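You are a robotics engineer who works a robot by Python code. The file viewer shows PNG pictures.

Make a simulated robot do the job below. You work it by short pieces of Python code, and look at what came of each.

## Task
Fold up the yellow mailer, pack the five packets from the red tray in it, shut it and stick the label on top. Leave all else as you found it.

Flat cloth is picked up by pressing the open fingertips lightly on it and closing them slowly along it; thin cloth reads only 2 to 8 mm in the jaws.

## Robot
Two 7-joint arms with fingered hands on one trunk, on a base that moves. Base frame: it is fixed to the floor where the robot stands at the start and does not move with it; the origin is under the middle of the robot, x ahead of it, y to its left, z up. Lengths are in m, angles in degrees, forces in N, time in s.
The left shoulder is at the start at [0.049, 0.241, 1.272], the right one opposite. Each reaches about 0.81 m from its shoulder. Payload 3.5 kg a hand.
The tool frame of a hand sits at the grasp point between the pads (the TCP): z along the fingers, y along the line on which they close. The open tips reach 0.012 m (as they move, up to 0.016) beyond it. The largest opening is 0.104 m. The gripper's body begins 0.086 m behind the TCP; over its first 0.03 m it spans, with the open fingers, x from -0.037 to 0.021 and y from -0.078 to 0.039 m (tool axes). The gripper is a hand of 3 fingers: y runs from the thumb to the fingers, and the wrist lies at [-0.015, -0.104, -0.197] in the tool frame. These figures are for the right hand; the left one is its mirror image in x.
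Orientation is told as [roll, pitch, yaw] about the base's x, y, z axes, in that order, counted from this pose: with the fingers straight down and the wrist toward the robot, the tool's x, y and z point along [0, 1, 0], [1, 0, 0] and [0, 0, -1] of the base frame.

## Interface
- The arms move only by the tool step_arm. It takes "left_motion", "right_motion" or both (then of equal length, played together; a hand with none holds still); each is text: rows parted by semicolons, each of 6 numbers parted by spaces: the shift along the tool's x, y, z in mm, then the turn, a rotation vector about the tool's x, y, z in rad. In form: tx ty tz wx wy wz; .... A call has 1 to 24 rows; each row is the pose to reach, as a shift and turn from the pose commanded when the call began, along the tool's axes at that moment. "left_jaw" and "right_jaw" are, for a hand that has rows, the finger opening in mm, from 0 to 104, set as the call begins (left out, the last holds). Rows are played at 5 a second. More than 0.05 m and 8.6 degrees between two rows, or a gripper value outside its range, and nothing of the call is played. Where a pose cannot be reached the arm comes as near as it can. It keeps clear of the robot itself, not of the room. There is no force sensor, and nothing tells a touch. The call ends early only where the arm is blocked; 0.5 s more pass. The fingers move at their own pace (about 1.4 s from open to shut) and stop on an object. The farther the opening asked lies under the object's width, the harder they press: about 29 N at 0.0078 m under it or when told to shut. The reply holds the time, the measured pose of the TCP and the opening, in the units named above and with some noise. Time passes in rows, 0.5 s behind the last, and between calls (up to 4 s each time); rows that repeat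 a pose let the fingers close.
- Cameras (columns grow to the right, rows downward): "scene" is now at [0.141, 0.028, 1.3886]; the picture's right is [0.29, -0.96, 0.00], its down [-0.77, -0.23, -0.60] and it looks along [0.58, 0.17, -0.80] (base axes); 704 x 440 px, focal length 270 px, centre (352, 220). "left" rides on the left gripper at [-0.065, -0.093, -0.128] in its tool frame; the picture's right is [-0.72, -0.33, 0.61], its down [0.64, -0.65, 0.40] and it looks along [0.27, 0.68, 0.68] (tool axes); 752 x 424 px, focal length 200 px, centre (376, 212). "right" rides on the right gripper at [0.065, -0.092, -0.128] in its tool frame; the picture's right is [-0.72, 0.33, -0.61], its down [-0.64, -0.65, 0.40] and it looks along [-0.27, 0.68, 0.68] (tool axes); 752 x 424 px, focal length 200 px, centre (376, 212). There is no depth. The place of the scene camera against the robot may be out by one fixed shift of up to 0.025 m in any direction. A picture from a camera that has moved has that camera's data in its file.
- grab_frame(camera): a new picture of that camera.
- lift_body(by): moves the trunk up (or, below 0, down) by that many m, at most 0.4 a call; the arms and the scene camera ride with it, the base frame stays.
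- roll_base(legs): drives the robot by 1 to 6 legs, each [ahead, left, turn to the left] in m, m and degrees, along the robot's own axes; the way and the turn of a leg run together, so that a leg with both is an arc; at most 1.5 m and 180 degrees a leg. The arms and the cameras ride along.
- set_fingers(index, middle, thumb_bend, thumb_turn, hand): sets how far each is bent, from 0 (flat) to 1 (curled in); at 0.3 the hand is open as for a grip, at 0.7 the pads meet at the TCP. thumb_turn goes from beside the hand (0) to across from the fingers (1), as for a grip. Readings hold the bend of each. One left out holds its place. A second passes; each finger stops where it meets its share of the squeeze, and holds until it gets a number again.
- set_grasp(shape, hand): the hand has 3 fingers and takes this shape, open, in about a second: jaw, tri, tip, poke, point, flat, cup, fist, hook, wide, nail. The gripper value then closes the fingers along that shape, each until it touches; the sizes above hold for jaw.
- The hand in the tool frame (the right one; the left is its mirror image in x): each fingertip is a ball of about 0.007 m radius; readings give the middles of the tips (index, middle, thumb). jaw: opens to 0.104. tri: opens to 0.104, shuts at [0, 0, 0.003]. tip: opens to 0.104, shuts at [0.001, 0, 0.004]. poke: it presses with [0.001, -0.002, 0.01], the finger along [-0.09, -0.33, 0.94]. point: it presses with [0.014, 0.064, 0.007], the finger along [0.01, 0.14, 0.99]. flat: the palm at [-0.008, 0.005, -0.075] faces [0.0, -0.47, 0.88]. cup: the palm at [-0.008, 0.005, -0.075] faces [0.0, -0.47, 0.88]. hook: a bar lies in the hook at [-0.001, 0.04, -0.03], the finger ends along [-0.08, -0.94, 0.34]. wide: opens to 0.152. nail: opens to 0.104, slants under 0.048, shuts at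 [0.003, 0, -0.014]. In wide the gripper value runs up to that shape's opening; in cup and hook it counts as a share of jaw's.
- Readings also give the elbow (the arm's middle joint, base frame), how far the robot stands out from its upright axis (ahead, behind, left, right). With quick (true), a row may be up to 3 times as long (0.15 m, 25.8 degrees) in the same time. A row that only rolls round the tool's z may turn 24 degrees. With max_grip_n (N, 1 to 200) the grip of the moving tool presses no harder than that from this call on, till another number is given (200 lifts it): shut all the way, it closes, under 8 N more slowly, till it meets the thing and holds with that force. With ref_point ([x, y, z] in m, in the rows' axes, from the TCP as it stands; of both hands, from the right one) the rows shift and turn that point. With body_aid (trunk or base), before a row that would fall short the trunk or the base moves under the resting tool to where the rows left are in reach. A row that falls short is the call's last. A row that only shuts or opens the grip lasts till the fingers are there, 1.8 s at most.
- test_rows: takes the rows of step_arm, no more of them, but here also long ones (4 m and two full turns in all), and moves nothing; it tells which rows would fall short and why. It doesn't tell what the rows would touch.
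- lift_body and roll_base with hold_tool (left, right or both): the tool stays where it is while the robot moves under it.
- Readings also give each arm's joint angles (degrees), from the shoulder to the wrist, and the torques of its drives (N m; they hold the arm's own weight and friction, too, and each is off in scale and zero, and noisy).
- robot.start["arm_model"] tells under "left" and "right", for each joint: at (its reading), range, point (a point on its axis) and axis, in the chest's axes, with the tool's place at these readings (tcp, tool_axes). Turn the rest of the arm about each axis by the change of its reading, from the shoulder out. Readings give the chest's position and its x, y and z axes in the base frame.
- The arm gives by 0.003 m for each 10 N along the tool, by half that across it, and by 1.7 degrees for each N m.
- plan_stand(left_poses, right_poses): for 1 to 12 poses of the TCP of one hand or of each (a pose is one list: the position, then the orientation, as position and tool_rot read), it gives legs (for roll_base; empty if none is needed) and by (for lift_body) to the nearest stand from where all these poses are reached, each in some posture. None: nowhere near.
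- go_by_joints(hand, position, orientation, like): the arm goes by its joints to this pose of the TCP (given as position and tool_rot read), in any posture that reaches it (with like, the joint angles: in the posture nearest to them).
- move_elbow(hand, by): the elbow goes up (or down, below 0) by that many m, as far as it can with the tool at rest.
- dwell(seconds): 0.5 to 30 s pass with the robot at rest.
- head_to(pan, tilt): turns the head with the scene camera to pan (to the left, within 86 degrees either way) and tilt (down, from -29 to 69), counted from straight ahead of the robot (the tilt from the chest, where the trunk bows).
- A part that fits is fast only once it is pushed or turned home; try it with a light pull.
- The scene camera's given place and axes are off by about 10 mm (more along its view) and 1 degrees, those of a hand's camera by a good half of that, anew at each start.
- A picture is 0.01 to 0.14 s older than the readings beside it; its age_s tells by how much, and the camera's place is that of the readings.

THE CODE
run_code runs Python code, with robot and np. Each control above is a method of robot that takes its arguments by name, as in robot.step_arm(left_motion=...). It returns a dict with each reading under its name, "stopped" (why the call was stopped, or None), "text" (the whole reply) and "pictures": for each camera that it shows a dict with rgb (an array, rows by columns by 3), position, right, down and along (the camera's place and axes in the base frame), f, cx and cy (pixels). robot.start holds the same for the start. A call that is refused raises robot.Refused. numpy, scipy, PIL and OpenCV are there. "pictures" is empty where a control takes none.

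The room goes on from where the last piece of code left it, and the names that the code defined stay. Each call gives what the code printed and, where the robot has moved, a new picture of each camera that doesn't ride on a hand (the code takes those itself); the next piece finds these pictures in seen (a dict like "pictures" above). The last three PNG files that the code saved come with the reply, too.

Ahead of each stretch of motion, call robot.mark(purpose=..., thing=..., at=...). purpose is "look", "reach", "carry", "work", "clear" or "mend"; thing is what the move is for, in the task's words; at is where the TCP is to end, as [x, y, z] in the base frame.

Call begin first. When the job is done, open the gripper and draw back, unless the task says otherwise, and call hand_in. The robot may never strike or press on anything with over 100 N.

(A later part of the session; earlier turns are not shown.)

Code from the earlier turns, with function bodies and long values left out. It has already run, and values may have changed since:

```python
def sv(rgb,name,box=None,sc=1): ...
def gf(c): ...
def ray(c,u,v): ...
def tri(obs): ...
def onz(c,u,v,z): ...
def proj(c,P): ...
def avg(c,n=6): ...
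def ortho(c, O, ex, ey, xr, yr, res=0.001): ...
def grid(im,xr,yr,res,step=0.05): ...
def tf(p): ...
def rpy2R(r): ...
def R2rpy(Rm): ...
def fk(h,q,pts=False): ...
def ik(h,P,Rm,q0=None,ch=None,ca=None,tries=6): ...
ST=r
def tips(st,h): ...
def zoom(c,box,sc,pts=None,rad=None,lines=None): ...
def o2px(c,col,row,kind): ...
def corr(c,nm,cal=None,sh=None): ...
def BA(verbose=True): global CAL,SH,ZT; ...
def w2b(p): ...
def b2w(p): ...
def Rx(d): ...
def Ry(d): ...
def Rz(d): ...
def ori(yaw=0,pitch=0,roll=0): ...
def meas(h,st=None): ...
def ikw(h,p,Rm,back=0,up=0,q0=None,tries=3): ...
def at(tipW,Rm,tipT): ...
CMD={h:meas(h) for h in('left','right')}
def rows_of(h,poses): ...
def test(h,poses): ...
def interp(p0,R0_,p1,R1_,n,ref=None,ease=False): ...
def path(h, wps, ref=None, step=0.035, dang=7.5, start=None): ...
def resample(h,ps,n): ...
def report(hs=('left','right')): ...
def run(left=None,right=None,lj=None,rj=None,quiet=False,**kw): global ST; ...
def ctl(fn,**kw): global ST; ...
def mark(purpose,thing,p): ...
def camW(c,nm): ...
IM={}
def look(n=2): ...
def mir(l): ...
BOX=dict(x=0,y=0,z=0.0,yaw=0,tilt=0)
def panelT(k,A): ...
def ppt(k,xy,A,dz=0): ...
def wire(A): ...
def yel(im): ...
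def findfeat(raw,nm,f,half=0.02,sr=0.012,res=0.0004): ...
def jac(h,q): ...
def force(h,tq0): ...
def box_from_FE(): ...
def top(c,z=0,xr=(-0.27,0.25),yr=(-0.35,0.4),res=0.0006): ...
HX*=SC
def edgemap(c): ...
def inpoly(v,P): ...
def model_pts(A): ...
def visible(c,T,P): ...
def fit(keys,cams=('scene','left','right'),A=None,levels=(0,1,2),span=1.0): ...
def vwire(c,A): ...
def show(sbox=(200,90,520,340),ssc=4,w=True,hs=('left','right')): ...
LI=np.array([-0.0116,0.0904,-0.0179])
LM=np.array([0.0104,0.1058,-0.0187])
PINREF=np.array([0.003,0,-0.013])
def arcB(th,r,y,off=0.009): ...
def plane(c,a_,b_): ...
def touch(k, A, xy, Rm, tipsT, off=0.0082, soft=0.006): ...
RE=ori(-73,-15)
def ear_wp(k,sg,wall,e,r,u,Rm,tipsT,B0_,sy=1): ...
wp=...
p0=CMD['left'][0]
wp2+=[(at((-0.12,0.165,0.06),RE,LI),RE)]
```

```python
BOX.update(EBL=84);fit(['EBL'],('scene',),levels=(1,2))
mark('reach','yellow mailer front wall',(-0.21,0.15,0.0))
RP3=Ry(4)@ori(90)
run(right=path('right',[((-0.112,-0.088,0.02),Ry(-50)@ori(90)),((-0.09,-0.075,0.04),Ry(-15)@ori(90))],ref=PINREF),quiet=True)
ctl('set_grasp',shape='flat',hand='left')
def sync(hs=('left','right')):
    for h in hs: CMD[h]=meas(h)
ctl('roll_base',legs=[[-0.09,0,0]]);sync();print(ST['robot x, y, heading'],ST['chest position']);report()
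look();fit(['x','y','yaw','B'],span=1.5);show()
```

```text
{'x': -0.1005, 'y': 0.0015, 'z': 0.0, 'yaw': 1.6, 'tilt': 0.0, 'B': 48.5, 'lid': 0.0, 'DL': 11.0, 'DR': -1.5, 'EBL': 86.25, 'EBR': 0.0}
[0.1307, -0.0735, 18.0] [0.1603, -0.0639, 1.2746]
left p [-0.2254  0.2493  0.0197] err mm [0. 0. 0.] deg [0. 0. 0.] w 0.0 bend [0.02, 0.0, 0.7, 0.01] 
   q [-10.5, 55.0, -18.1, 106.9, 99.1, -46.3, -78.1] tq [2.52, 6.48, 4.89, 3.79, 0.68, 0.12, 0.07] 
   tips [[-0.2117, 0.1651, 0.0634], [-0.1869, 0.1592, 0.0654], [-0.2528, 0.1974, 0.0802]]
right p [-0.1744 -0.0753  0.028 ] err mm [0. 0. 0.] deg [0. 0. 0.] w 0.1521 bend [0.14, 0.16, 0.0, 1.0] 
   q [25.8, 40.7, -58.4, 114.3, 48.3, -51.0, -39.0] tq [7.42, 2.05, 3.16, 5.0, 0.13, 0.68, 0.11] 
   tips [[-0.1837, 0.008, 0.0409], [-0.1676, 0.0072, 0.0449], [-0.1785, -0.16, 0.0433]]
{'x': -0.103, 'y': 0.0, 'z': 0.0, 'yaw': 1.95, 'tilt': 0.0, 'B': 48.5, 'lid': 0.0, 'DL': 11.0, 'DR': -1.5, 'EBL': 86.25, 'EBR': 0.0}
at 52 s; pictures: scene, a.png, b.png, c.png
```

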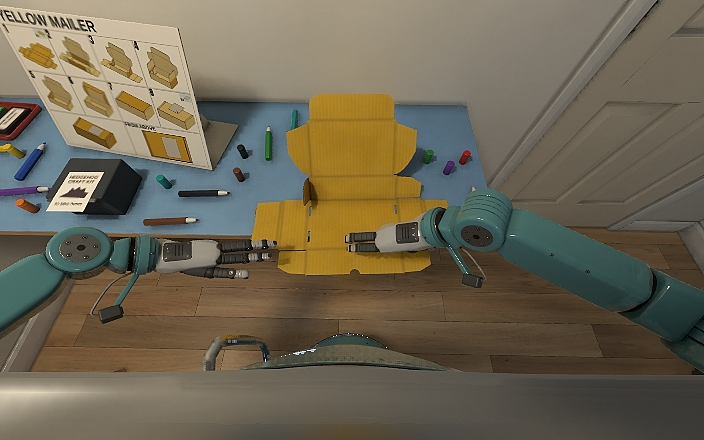

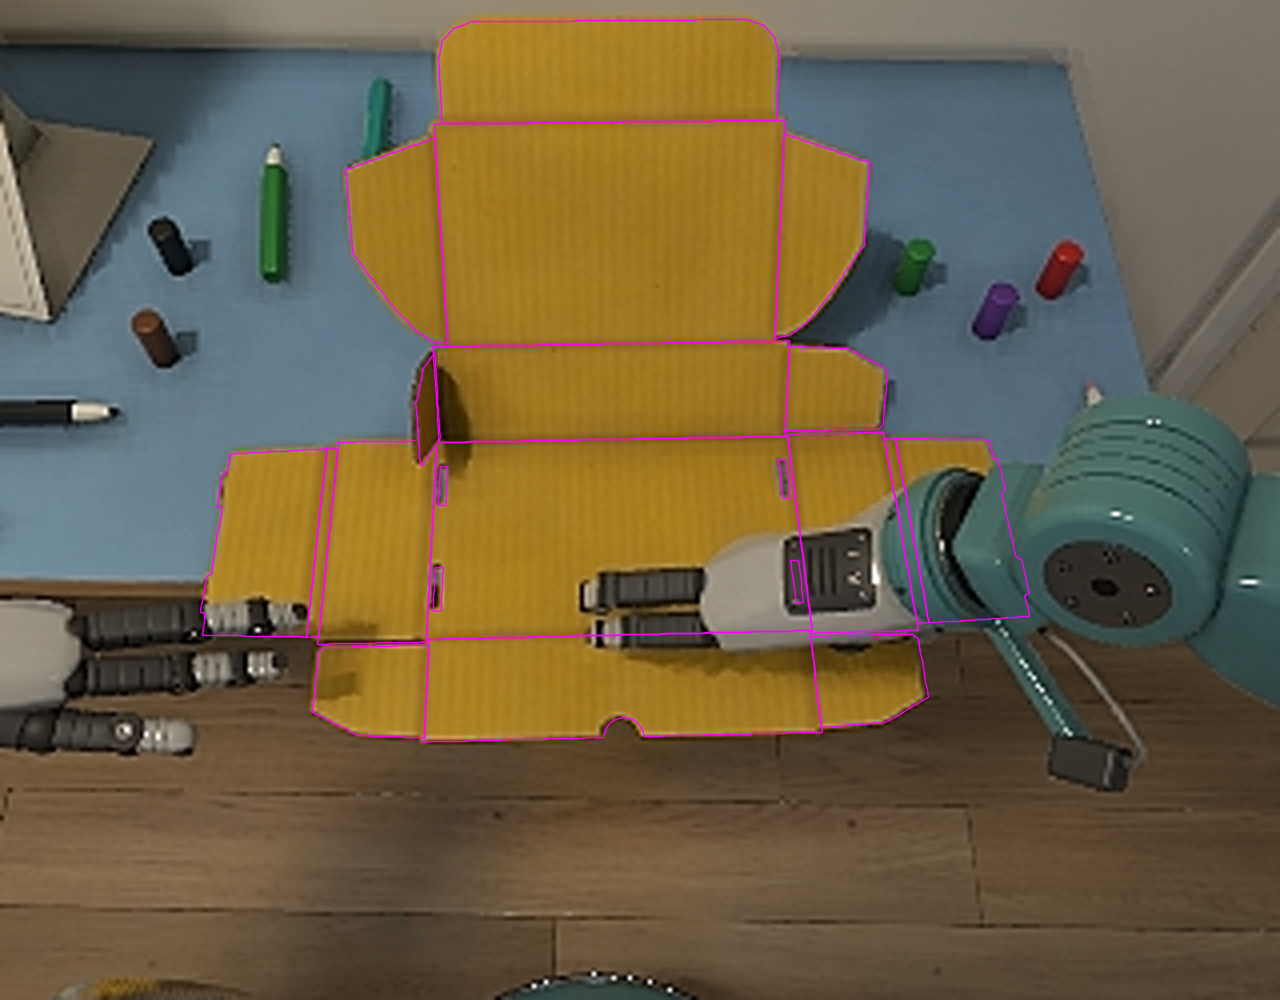

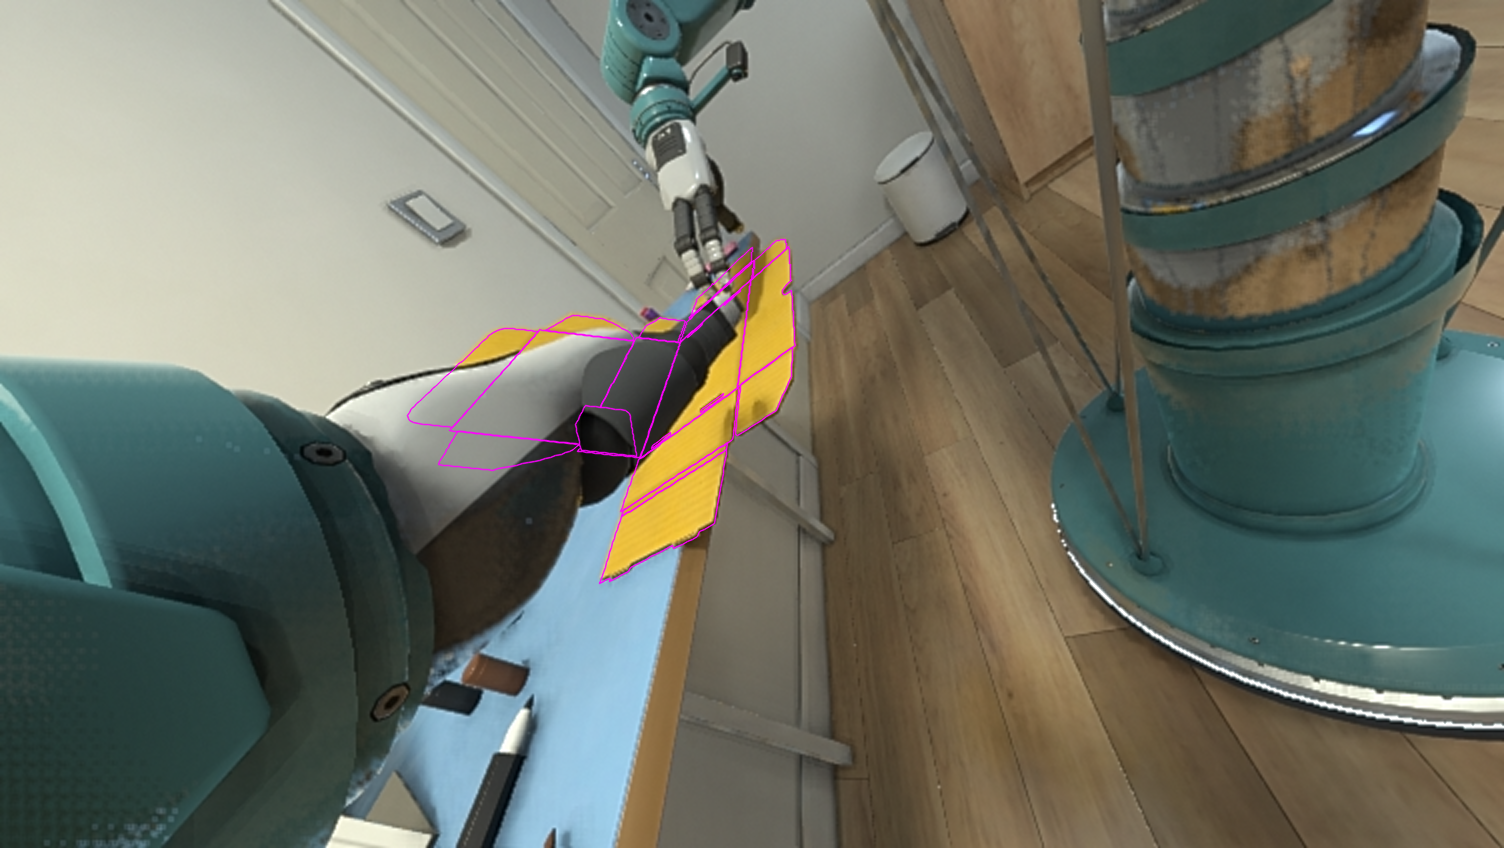

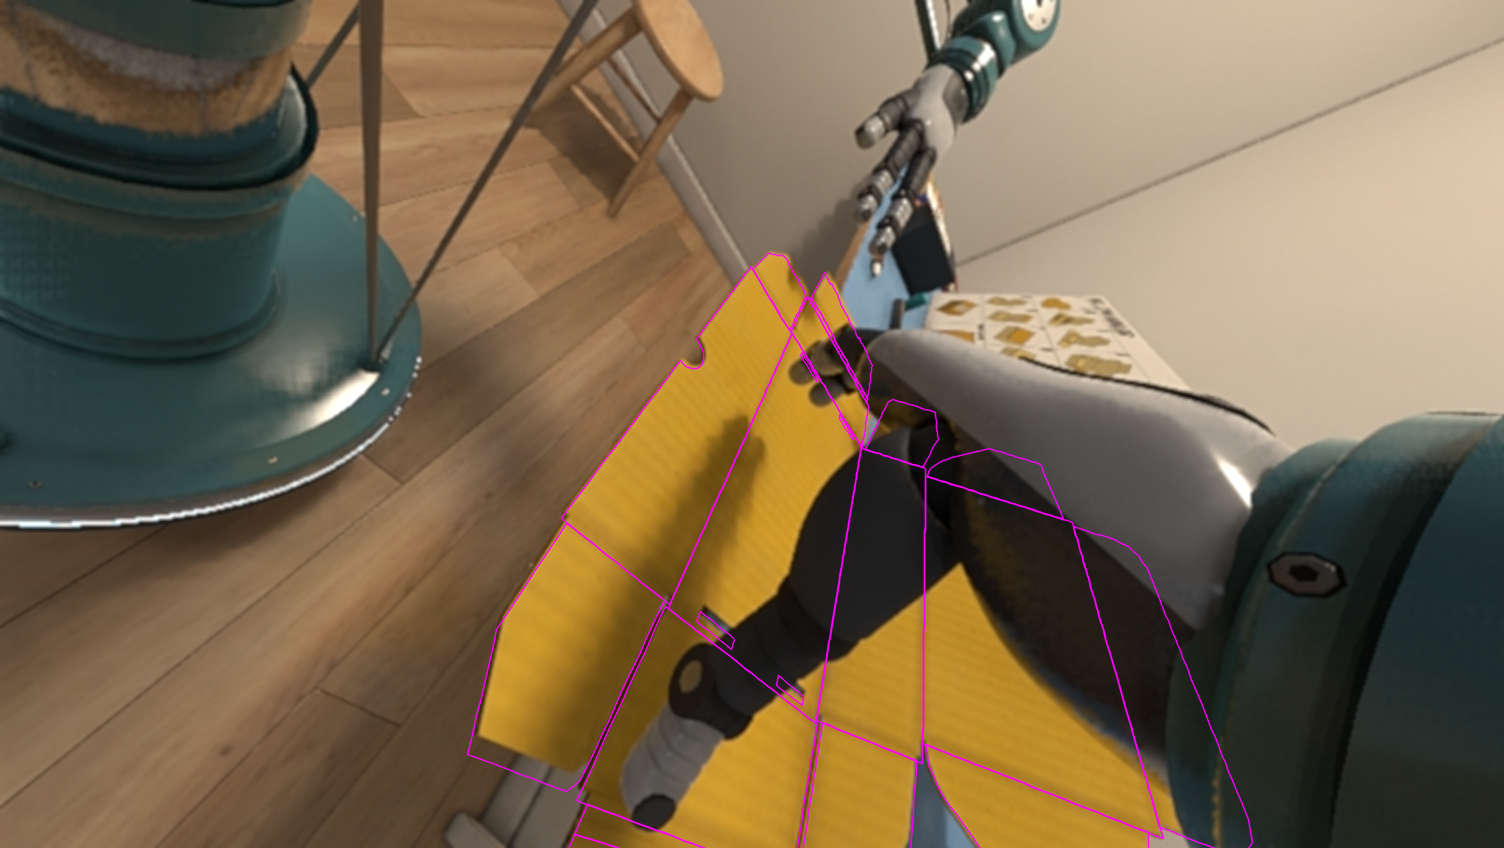

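```python
LI,LM,LT=[np.array(v) for v in ST['left_fingertips']];print(LI,LM,LT)
def fw(th,Rm,r=0.044,y=0.04): return (touch('F',{**BOX,'F':th},(-(HX+r),y),Rm,[LI,LM]),Rm)
RF0=ori(-66,-38)
pl=path('left',[(at((-0.245,0.12,0.04),ori(-70,-26),LM),ori(-70,-26)),(at((-0.242,0.06,-0.016),RF0,LM),RF0),(at((-0.21,0.04,-0.018),RF0,LM),RF0)],step=0.025)
pr=path('right',[((-0.10,-0.072,0.03),Ry(0)@ori(90)),((-0.091,-0.072,0.012),RP3),((-0.091,-0.072,0.002),RP3,0.006)],ref=PINREF,step=0.025)
run(left=pl,right=pr)
mark('work','yellow mailer front wall',fw(150,ori(-72,-22))[0])
wp=[fw(0,RF0),fw(18,RF0),fw(36,ori(-66,-35)),fw(54,ori(-67,-32))]
run(left=path('left',wp,step=0.02));report(['right'])
look();BOX.update(F=54);fit(['F','x','y','yaw','tilt'],span=1.5);show()
```

```text
[-0.0113  0.093  -0.0203] [ 0.0108  0.1059 -0.0189] [-0.0413  0.056  -0.0476]
t 55.1
left p [-0.2477  0.102  -0.0974] err mm [1.4 0.7 0.7] deg [-0.1  0.   0.2] w 0.0 bend [0.02, 0.0, 0.7, 0.01] 
   q [-9.5, 17.3, -17.0, 71.1, 114.5, -52.5, -125.2] tq [1.52, 2.23, 1.19, 4.4, 0.72, -0.36, 0.1] 
   tips [[-0.233, 0.042, -0.024], [-0.2083, 0.0411, -0.0172], [-0.2792, 0.0716, -0.0253]]
right p [-0.0869 -0.0713 -0.0066] err mm [2.  0.7 4.6] deg [ 1.2 -0.3  0.1] w 0.1521 bend [0.14, 0.15, 0.0, 1.0] 
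   q [42.2, 23.7, -57.0, 71.8, 79.7, -62.4, -62.6] tq [8.25, 0.36, 1.04, 2.8, -0.32, 0.21, 0.13] 
   tips [[-0.0917, 0.0116, 0.0104], [-0.0764, 0.0122, 0.0094], [-0.0858, -0.1552, 0.0063]]
t 56.4
left p [-0.2425  0.1051 -0.0448] err mm [-0.9 -0.7 -3.3] deg [0.3 0.1 0.2] w 0.0 bend [0.02, 0.01, 0.7, 0.0] 
   q [-12.2, 29.1, -24.5, 93.8, 104.1, -38.6, -101.3] tq [3.28, 2.06, 2.18, 8.42, 1.57, -0.18, 0.14] 
   tips [[-0.2259, 0.0378, 0.0213], [-0.2014, 0.0362, 0.025], [-0.2715, 0.0681, 0.0251]]
right p [-0.0873 -0.0701 -0.0002] err mm [ 1.7  1.9 11. ] deg [ 0.8 -0.5  0.3] w 0.1521 bend [0.14, 0.15, 0.0, 1.0] 
   q [42.7, 23.8, -57.1, 72.6, 79.4, -63.0, -61.6] tq [3.16, 0.9, -1.84, -0.41, -1.2, -0.13, -0.04] 
   tips [[-0.0924, 0.013, 0.0162], [-0.076, 0.0126, 0.0146], [-0.0871, -0.1547, 0.0145]]
{'x': -0.1, 'y': 0.002, 'z': 0.0, 'yaw': 0.9, 'tilt': -2.45, 'B': 48.5, 'lid': 0.0, 'DL': 11.0, 'DR': -1.5, 'EBL': 86.25, 'EBR': 0.0, 'F': 34.5}
at 57 s; pictures: scene, a.png, b.png, c.png
```

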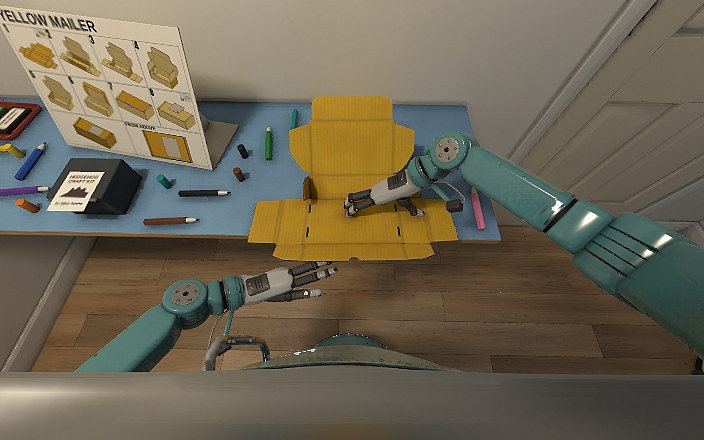

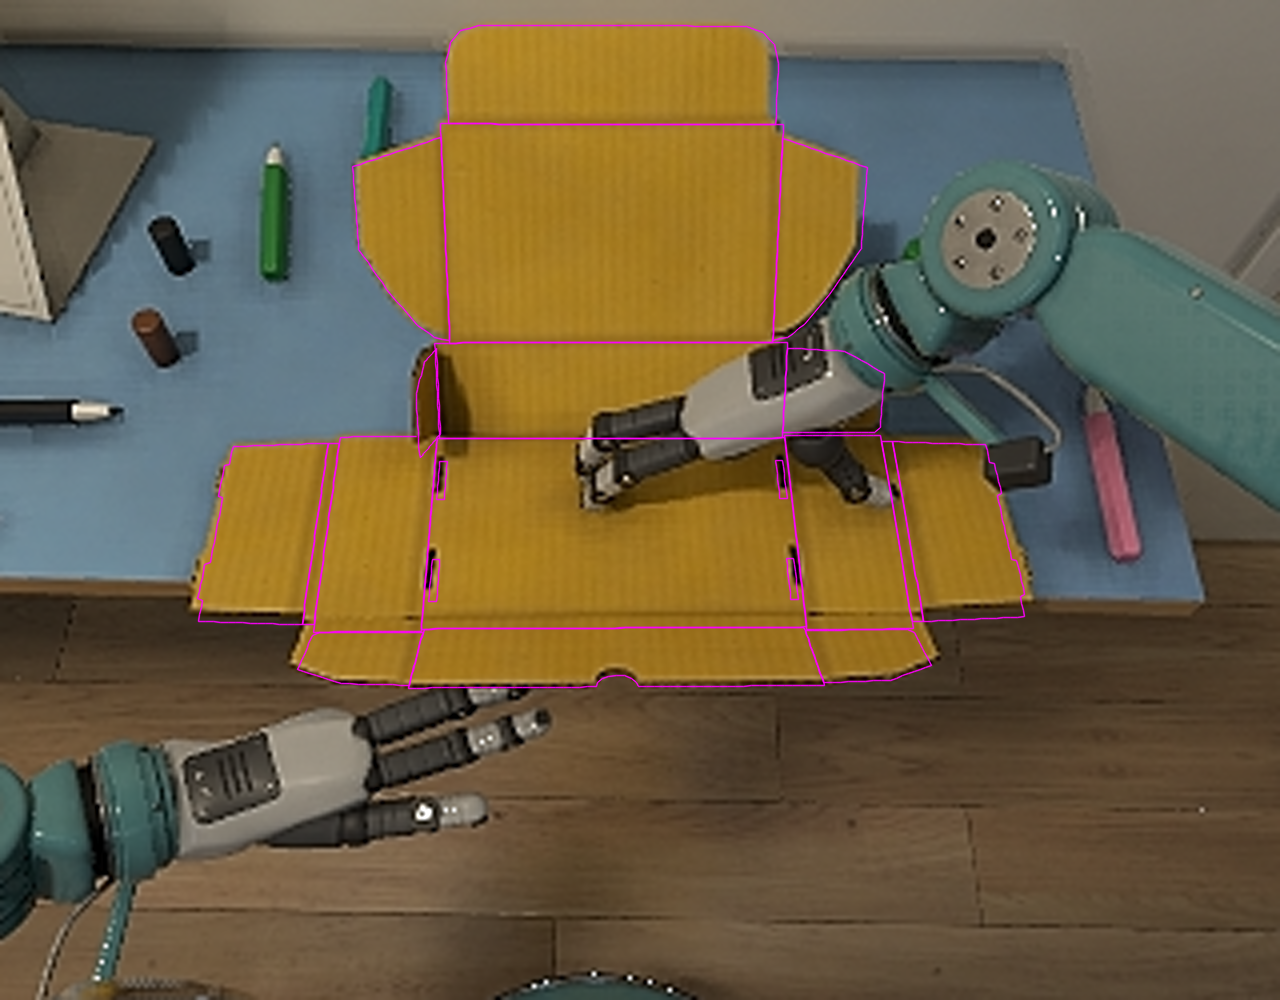

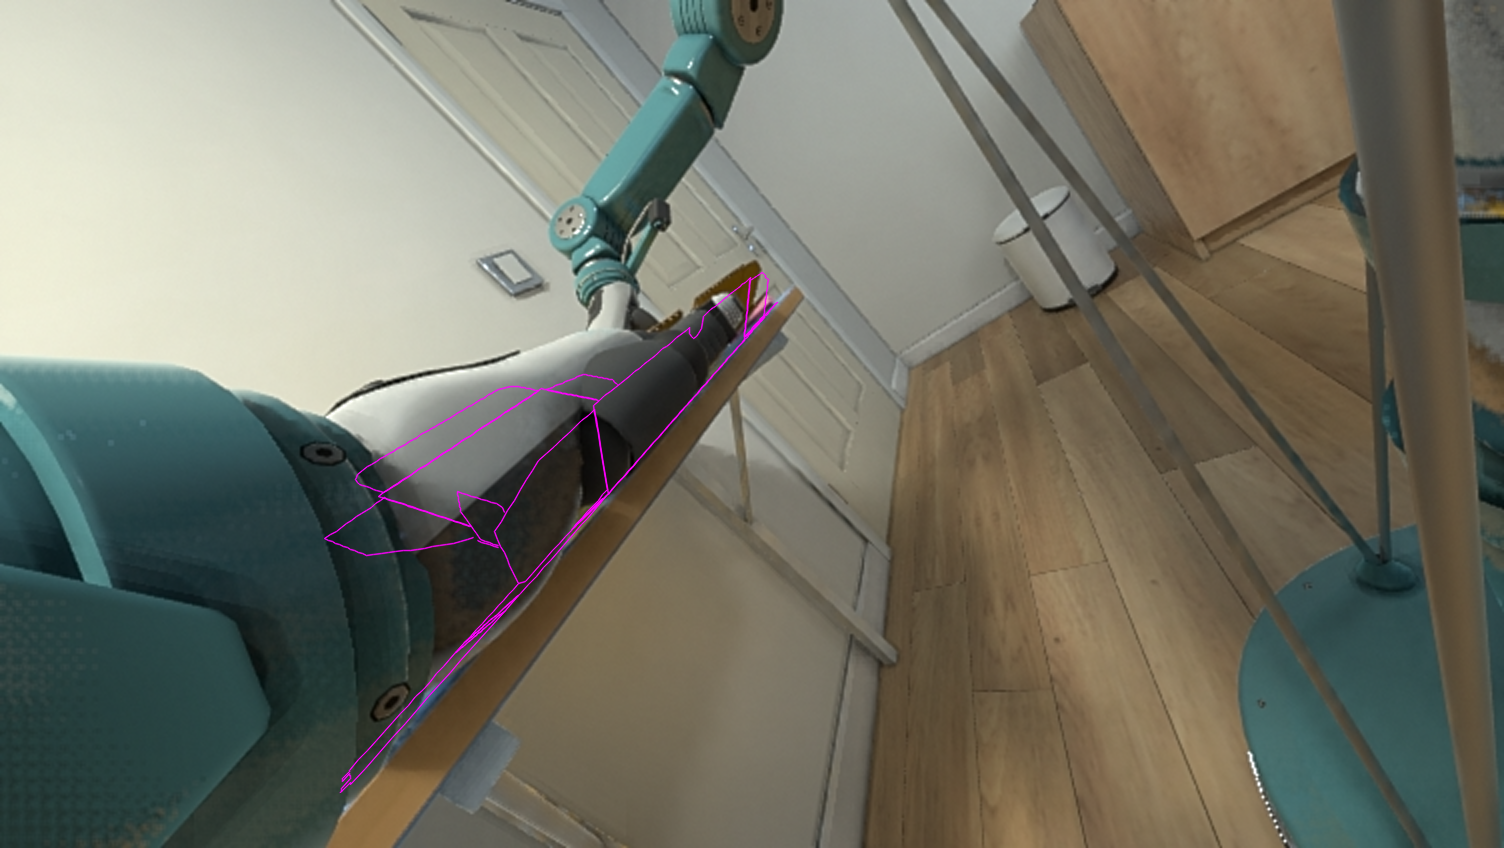

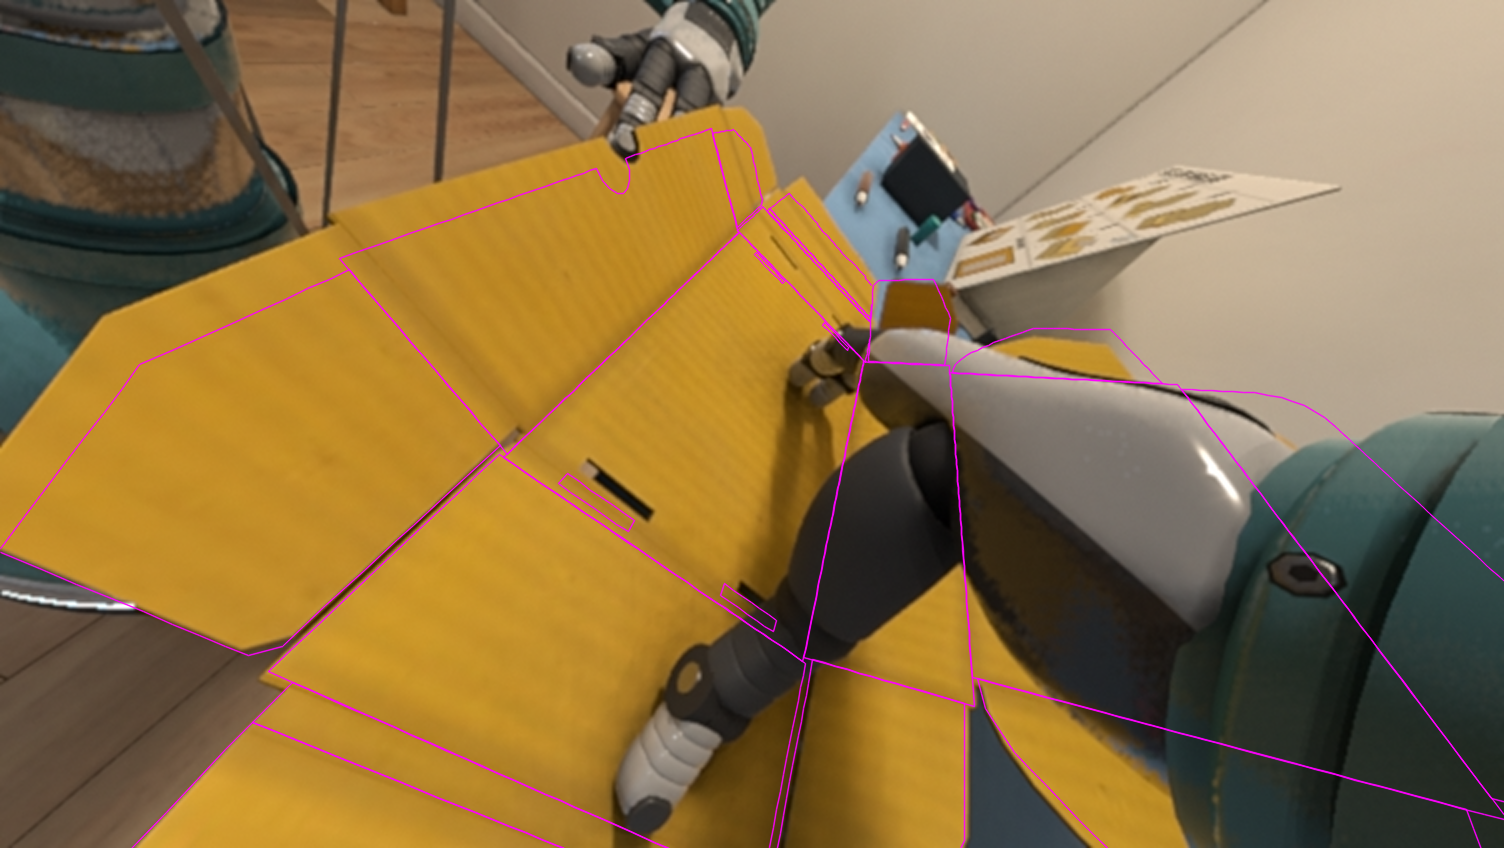

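```python
BOX.update(x=-0.102,y=0.001,yaw=1.5,tilt=0)
wp=[fw(68,ori(-68,-30)),fw(82,ori(-69,-28))]
run(left=path('left',wp,step=0.008));report(['right'])
look();BOX.update(F=80);fit(['F','x','y','yaw','tilt'],span=1.5);show()
```

```text
t 57.8
left p [-0.2227  0.1136 -0.0248] err mm [-1.3 -0.4 -0.8] deg [ 0.3 -0.3 -0.4] w 0.0 bend [0.02, 0.03, 0.7, 0.0] 
   q [-6.9, 34.2, -28.0, 98.4, 96.6, -37.9, -88.0] tq [5.37, 2.33, 5.24, 7.92, 1.76, 0.85, 0.42] 
   tips [[-0.2081, 0.0414, 0.0365], [-0.1869, 0.0388, 0.0358], [-0.2522, 0.0734, 0.0432]]
right p [-0.0857 -0.0701 -0.0005] err mm [ 3.2  1.9 10.7] deg [ 0.8 -0.5 -0.5] w 0.1521 bend [0.14, 0.15, 0.0, 1.0] 
   q [42.6, 23.8, -57.1, 72.6, 79.0, -62.5, -60.9] tq [2.88, 1.69, -1.8, 0.56, -1.09, -0.73, -0.18] 
   tips [[-0.0897, 0.013, 0.0159], [-0.0704, 0.0136, 0.0134], [-0.0856, -0.1546, 0.0136]]
{'x': -0.0975, 'y': 0.004, 'z': 0.0, 'yaw': -0.25, 'tilt': -1.925, 'B': 48.5, 'lid': 0.0, 'DL': 11.0, 'DR': -1.5, 'EBL': 86.25, 'EBR': 0.0, 'F': 62.0}
at 58 s; pictures: scene, a.png, b.png, c.png
```

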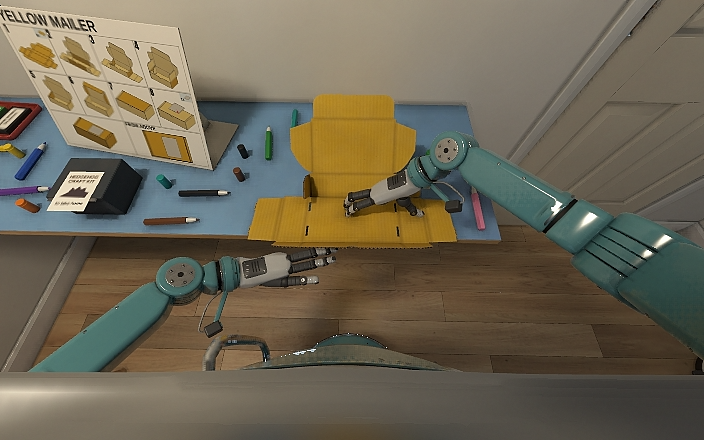

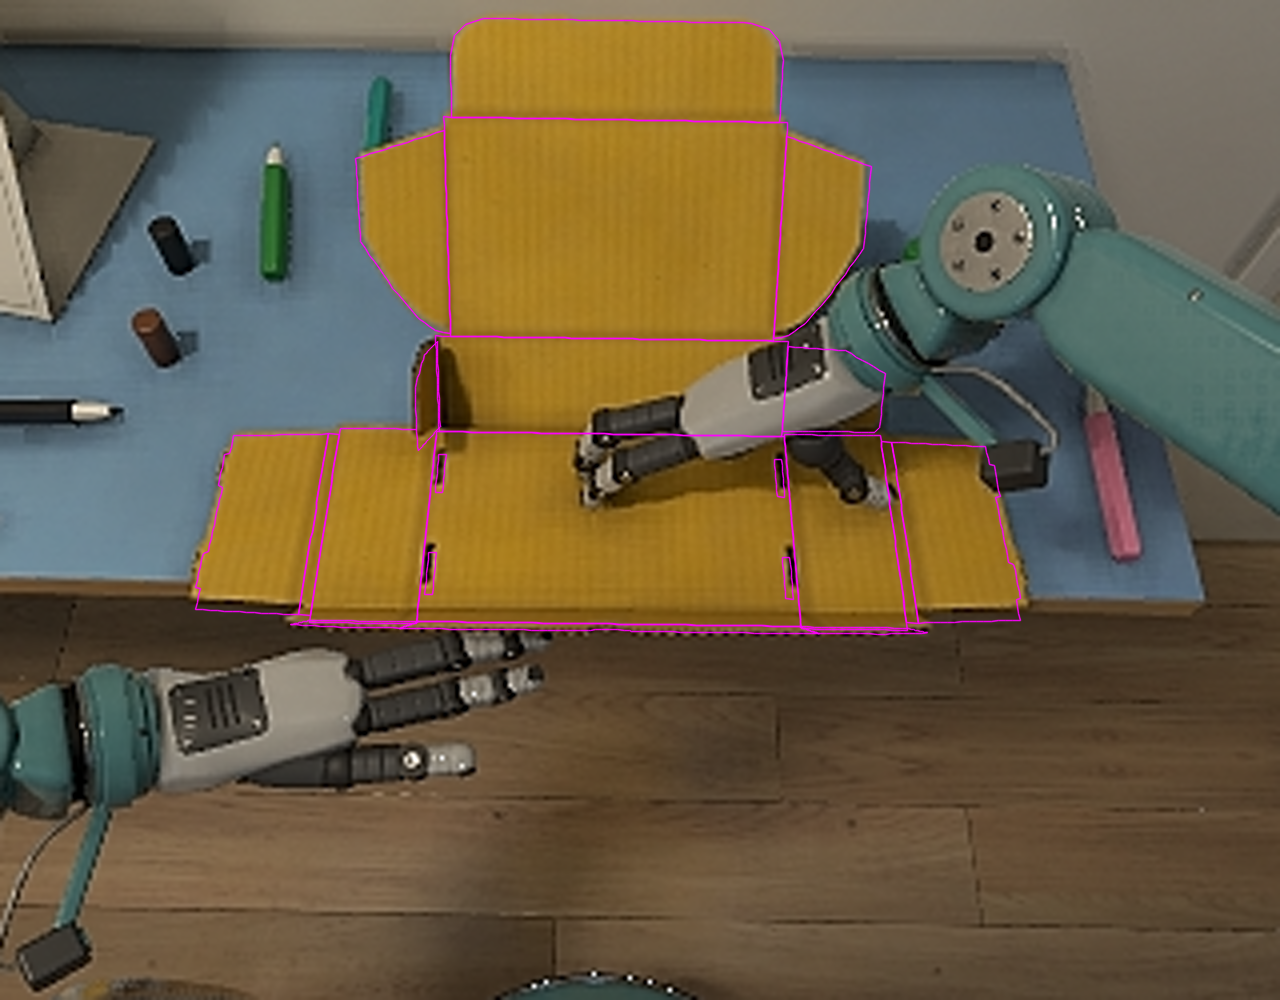

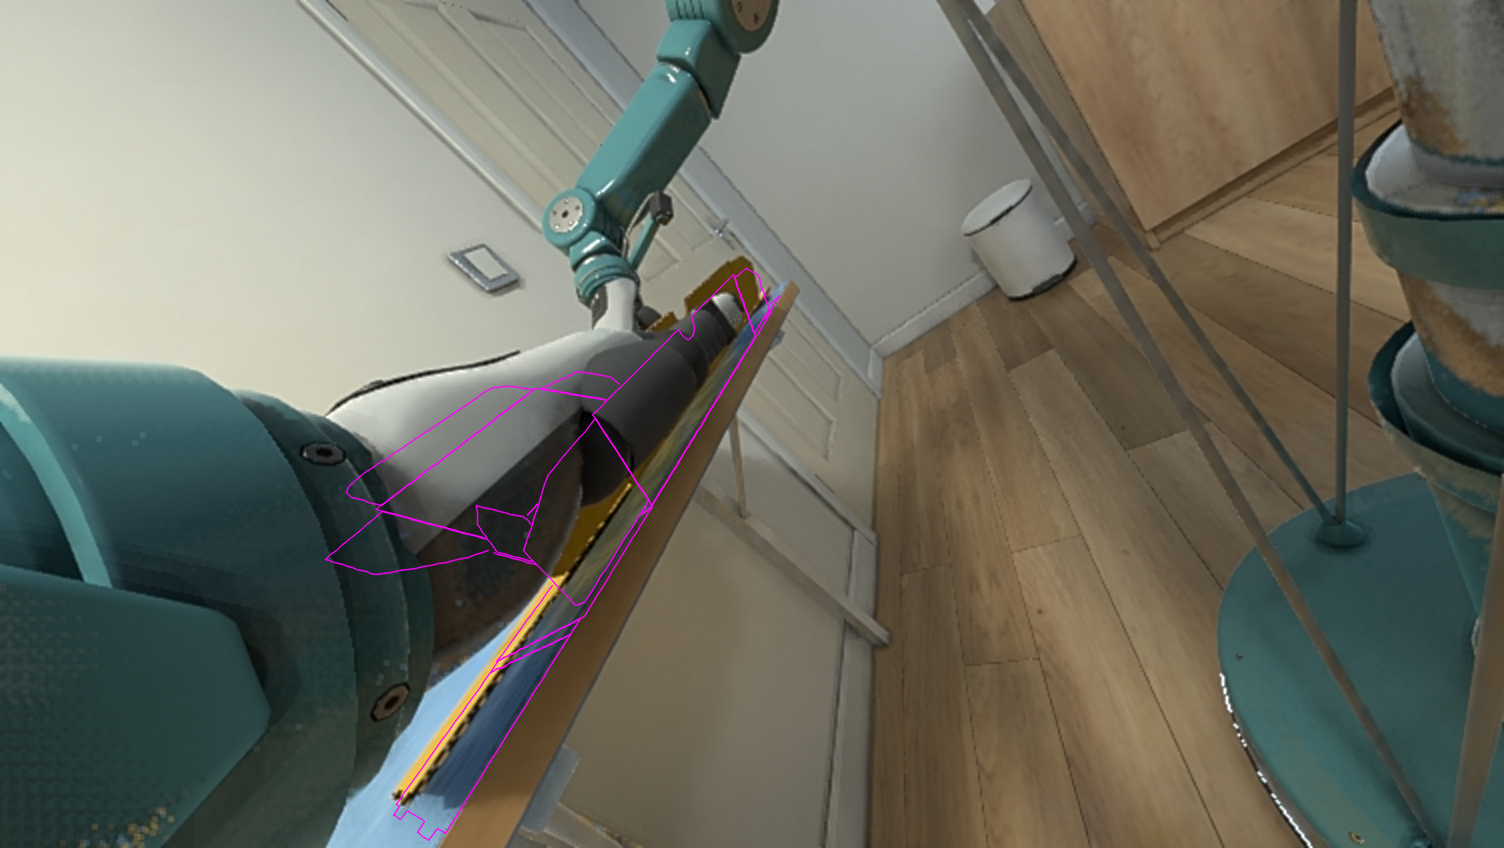

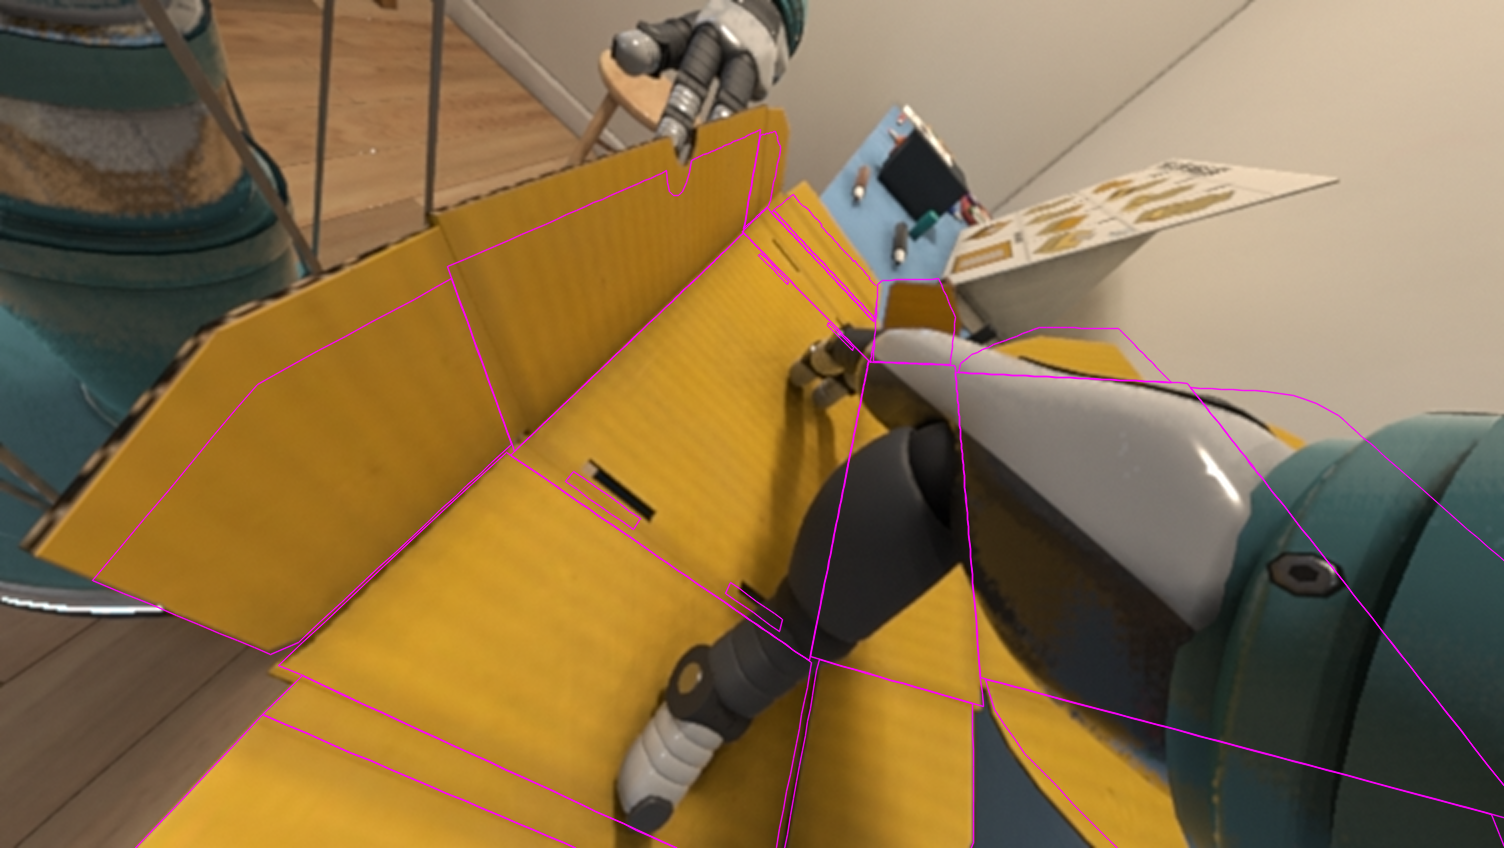

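```python
BOX.update(x=-0.099,y=0.002,yaw=0,tilt=0)
wp=[fw(96,ori(-70,-26),0.042),fw(110,ori(-71,-24),0.042),fw(124,ori(-72,-22),0.043)]
run(left=path('left',wp,step=0.008));report(['right'])
look();BOX.update(F=120);fit(['F','x','y','yaw','tilt'],span=1.5);show()
```

```text
t 59.7
left p [-0.1824  0.1238 -0.0146] err mm [ 1.1 -1.3  1.8] deg [-0.  -0.3 -0.6] w 0.0 bend [0.01, 0.0, 0.7, 0.0] 
   q [3.7, 36.0, -32.1, 96.4, 89.1, -42.7, -76.0] tq [4.66, 3.52, 6.29, 5.06, 0.68, 0.94, 0.38] 
   tips [[-0.1695, 0.0461, 0.0399], [-0.1424, 0.0387, 0.0487], [-0.212, 0.0789, 0.0504]]
right p [-0.086  -0.0697 -0.0054] err mm [2.9 2.3 5.8] deg [ 1.1 -0.3 -0.4] w 0.151 bend [0.14, 0.16, 0.0, 1.0] 
   q [42.2, 23.7, -57.0, 72.1, 79.3, -62.1, -61.7] tq [6.52, 1.39, 0.05, 1.82, -0.42, -1.04, -0.06] 
   tips [[-0.09, 0.0133, 0.0114], [-0.0744, 0.0116, 0.0084], [-0.0856, -0.1525, 0.0071]]
{'x': -0.088, 'y': 0.004, 'z': 0.0, 'yaw': -2.975, 'tilt': 0.35, 'B': 48.5, 'lid': 0.0, 'DL': 11.0, 'DR': -1.5, 'EBL': 86.25, 'EBR': 0.0, 'F': 106.5}
at 60 s; pictures: scene, a.png, b.png, c.png
```

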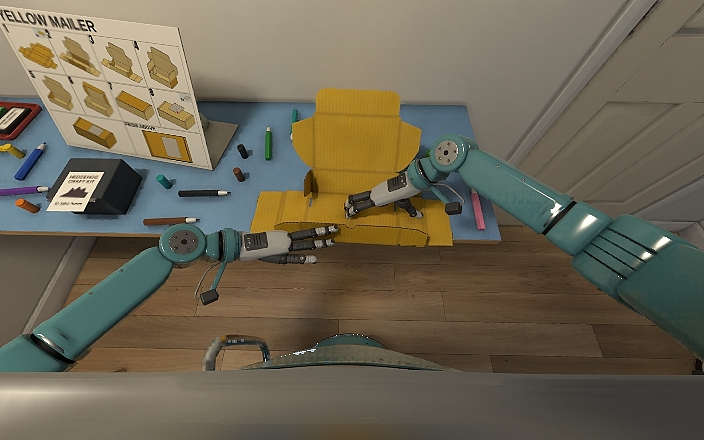

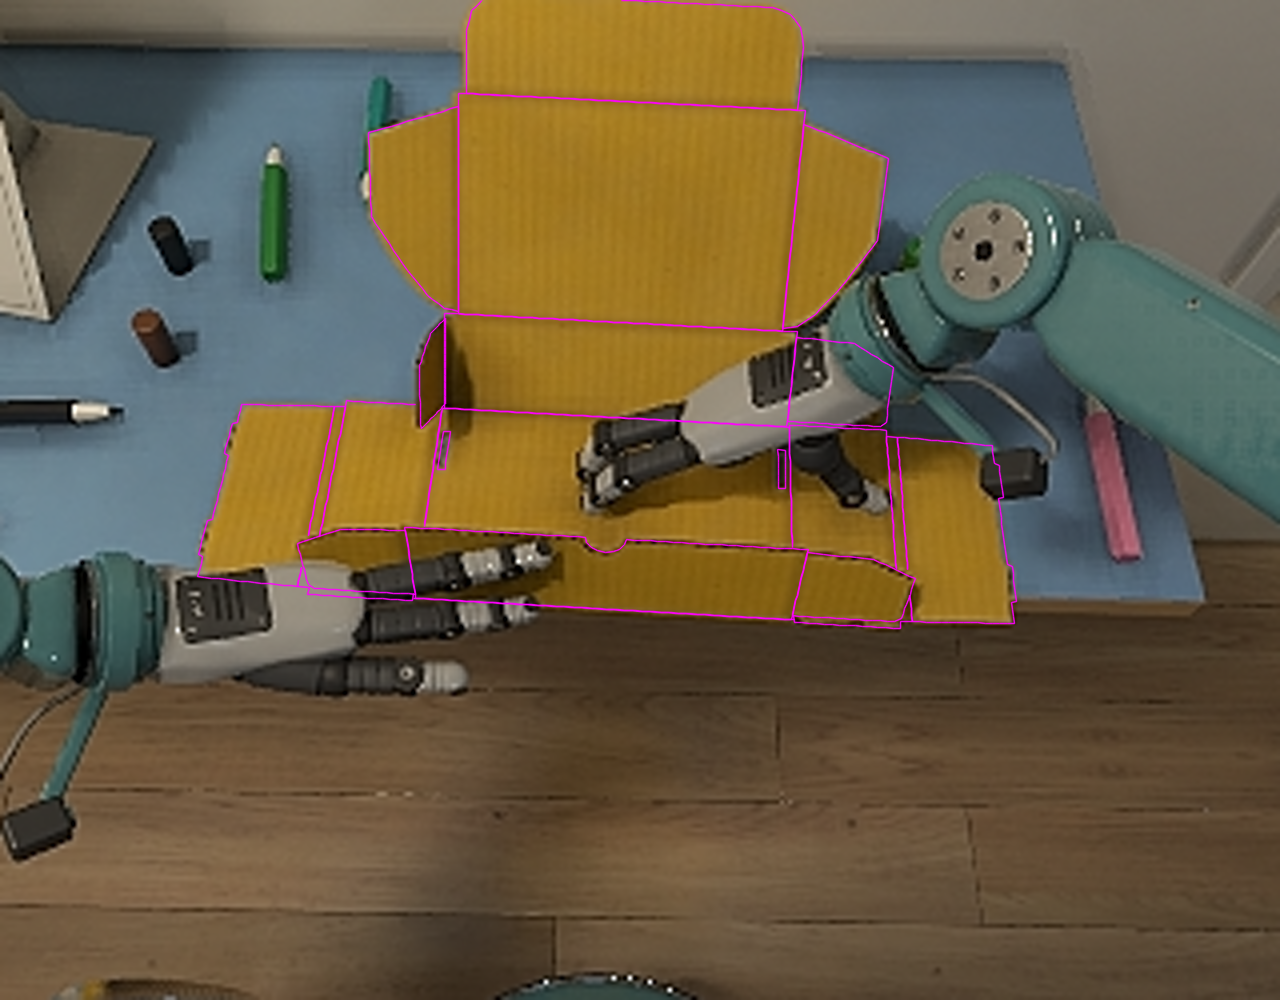

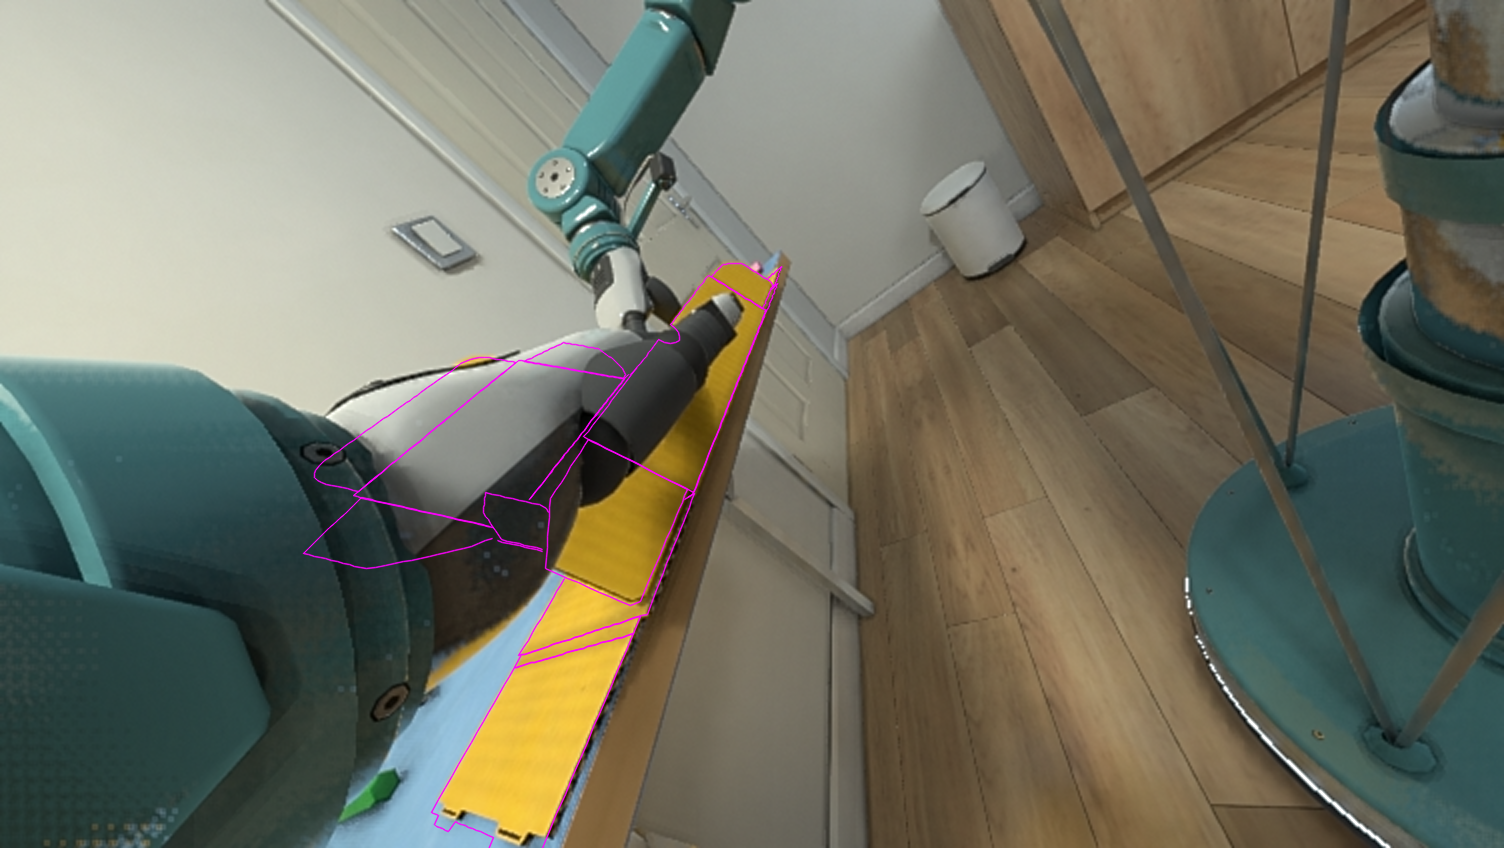

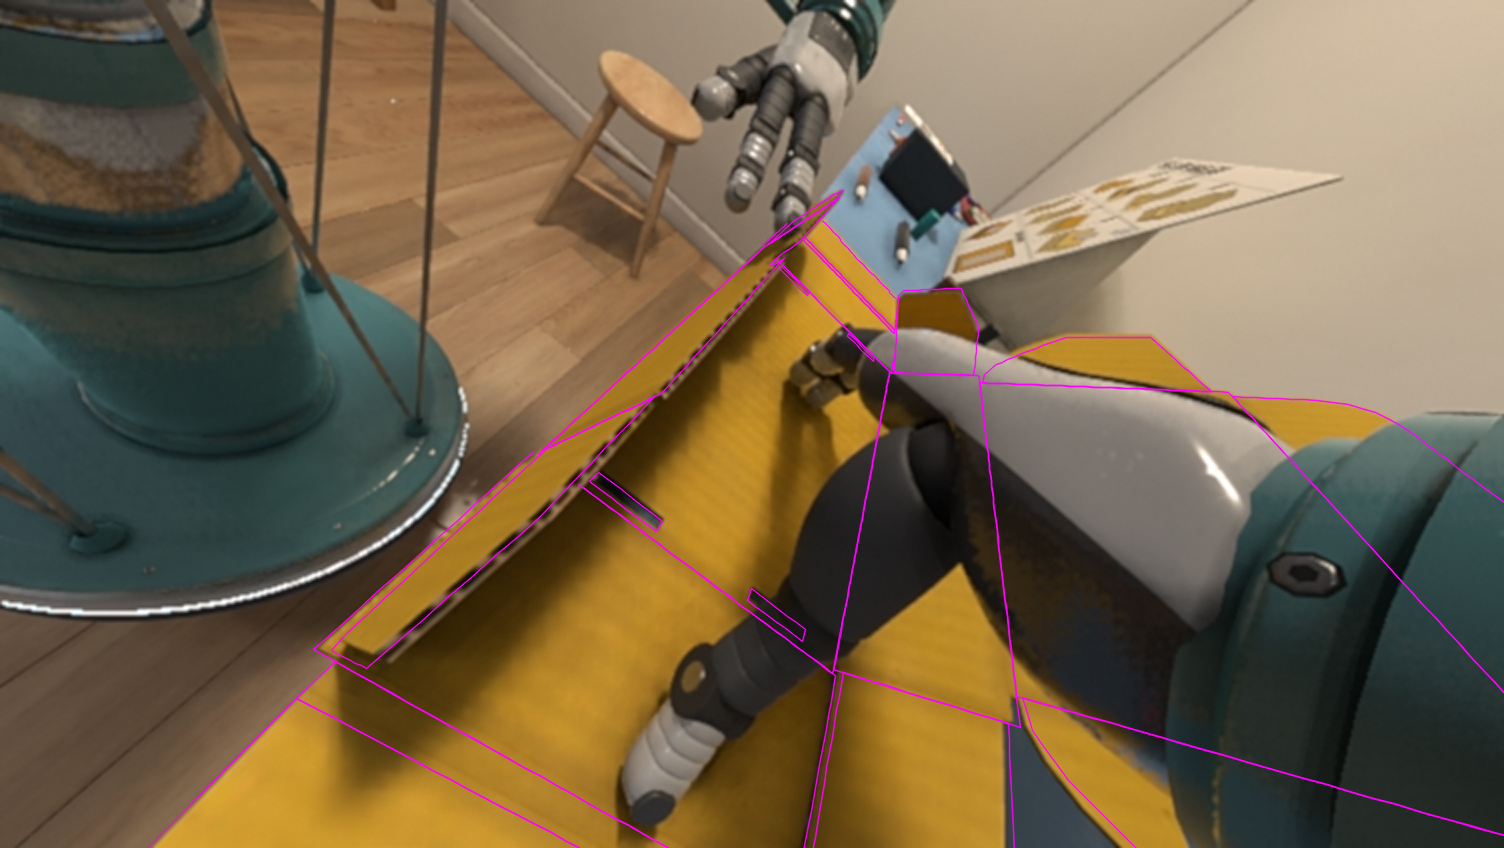

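```python
BOX['tilt']=0
run(right=path('right',[((-0.091,-0.072,-0.0015),RP3)],ref=PINREF),quiet=True)
wp=[fw(118,ori(-73,-21),0.046),fw(130,ori(-74,-20),0.044),fw(141,ori(-75,-19),0.043),fw(150,ori(-75,-18),0.042)]
run(left=path('left',wp,step=0.01));report(['right'])
look();BOX.update(F=143);fit(['F','x','y','yaw','EFL','EFR'],span=1.5);show()
```

```text
t 61.9
left p [-0.1504  0.1312 -0.0164] err mm [-1.  -2.3  4.4] deg [-0.8 -1.  -0.7] w 0.0 bend [0.01, 0.0, 0.7, 0.0] 
   q [11.9, 34.3, -34.2, 90.1, 87.8, -48.3, -75.2] tq [4.84, 3.92, 5.51, 2.41, 0.0, 0.71, 0.28] 
   tips [[-0.1414, 0.0501, 0.0337], [-0.1181, 0.0422, 0.0395], [-0.182, 0.0845, 0.0463]]
right p [-0.0862 -0.0709 -0.0058] err mm [2.7 1.1 8.9] deg [ 1.2 -0.7 -0. ] w 0.1522 bend [0.14, 0.16, 0.0, 1.0] 
   q [42.1, 23.6, -56.8, 71.6, 79.8, -62.1, -62.9] tq [5.32, 1.41, -0.78, 1.2, -0.81, -0.6, 0.04] 
   tips [[-0.0909, 0.012, 0.0111], [-0.0749, 0.0112, 0.0083], [-0.0853, -0.1551, 0.0073]]
{'x': -0.0875, 'y': 0.003, 'z': 0.0, 'yaw': -2.8, 'tilt': 0.0, 'B': 48.5, 'lid': 0.0, 'DL': 11.0, 'DR': -1.5, 'EBL': 86.25, 'EBR': 0.0, 'F': 179.75, 'EFL': 1.5, 'EFR': -0.75}
at 62 s; pictures: scene, a.png, b.png, c.png
```

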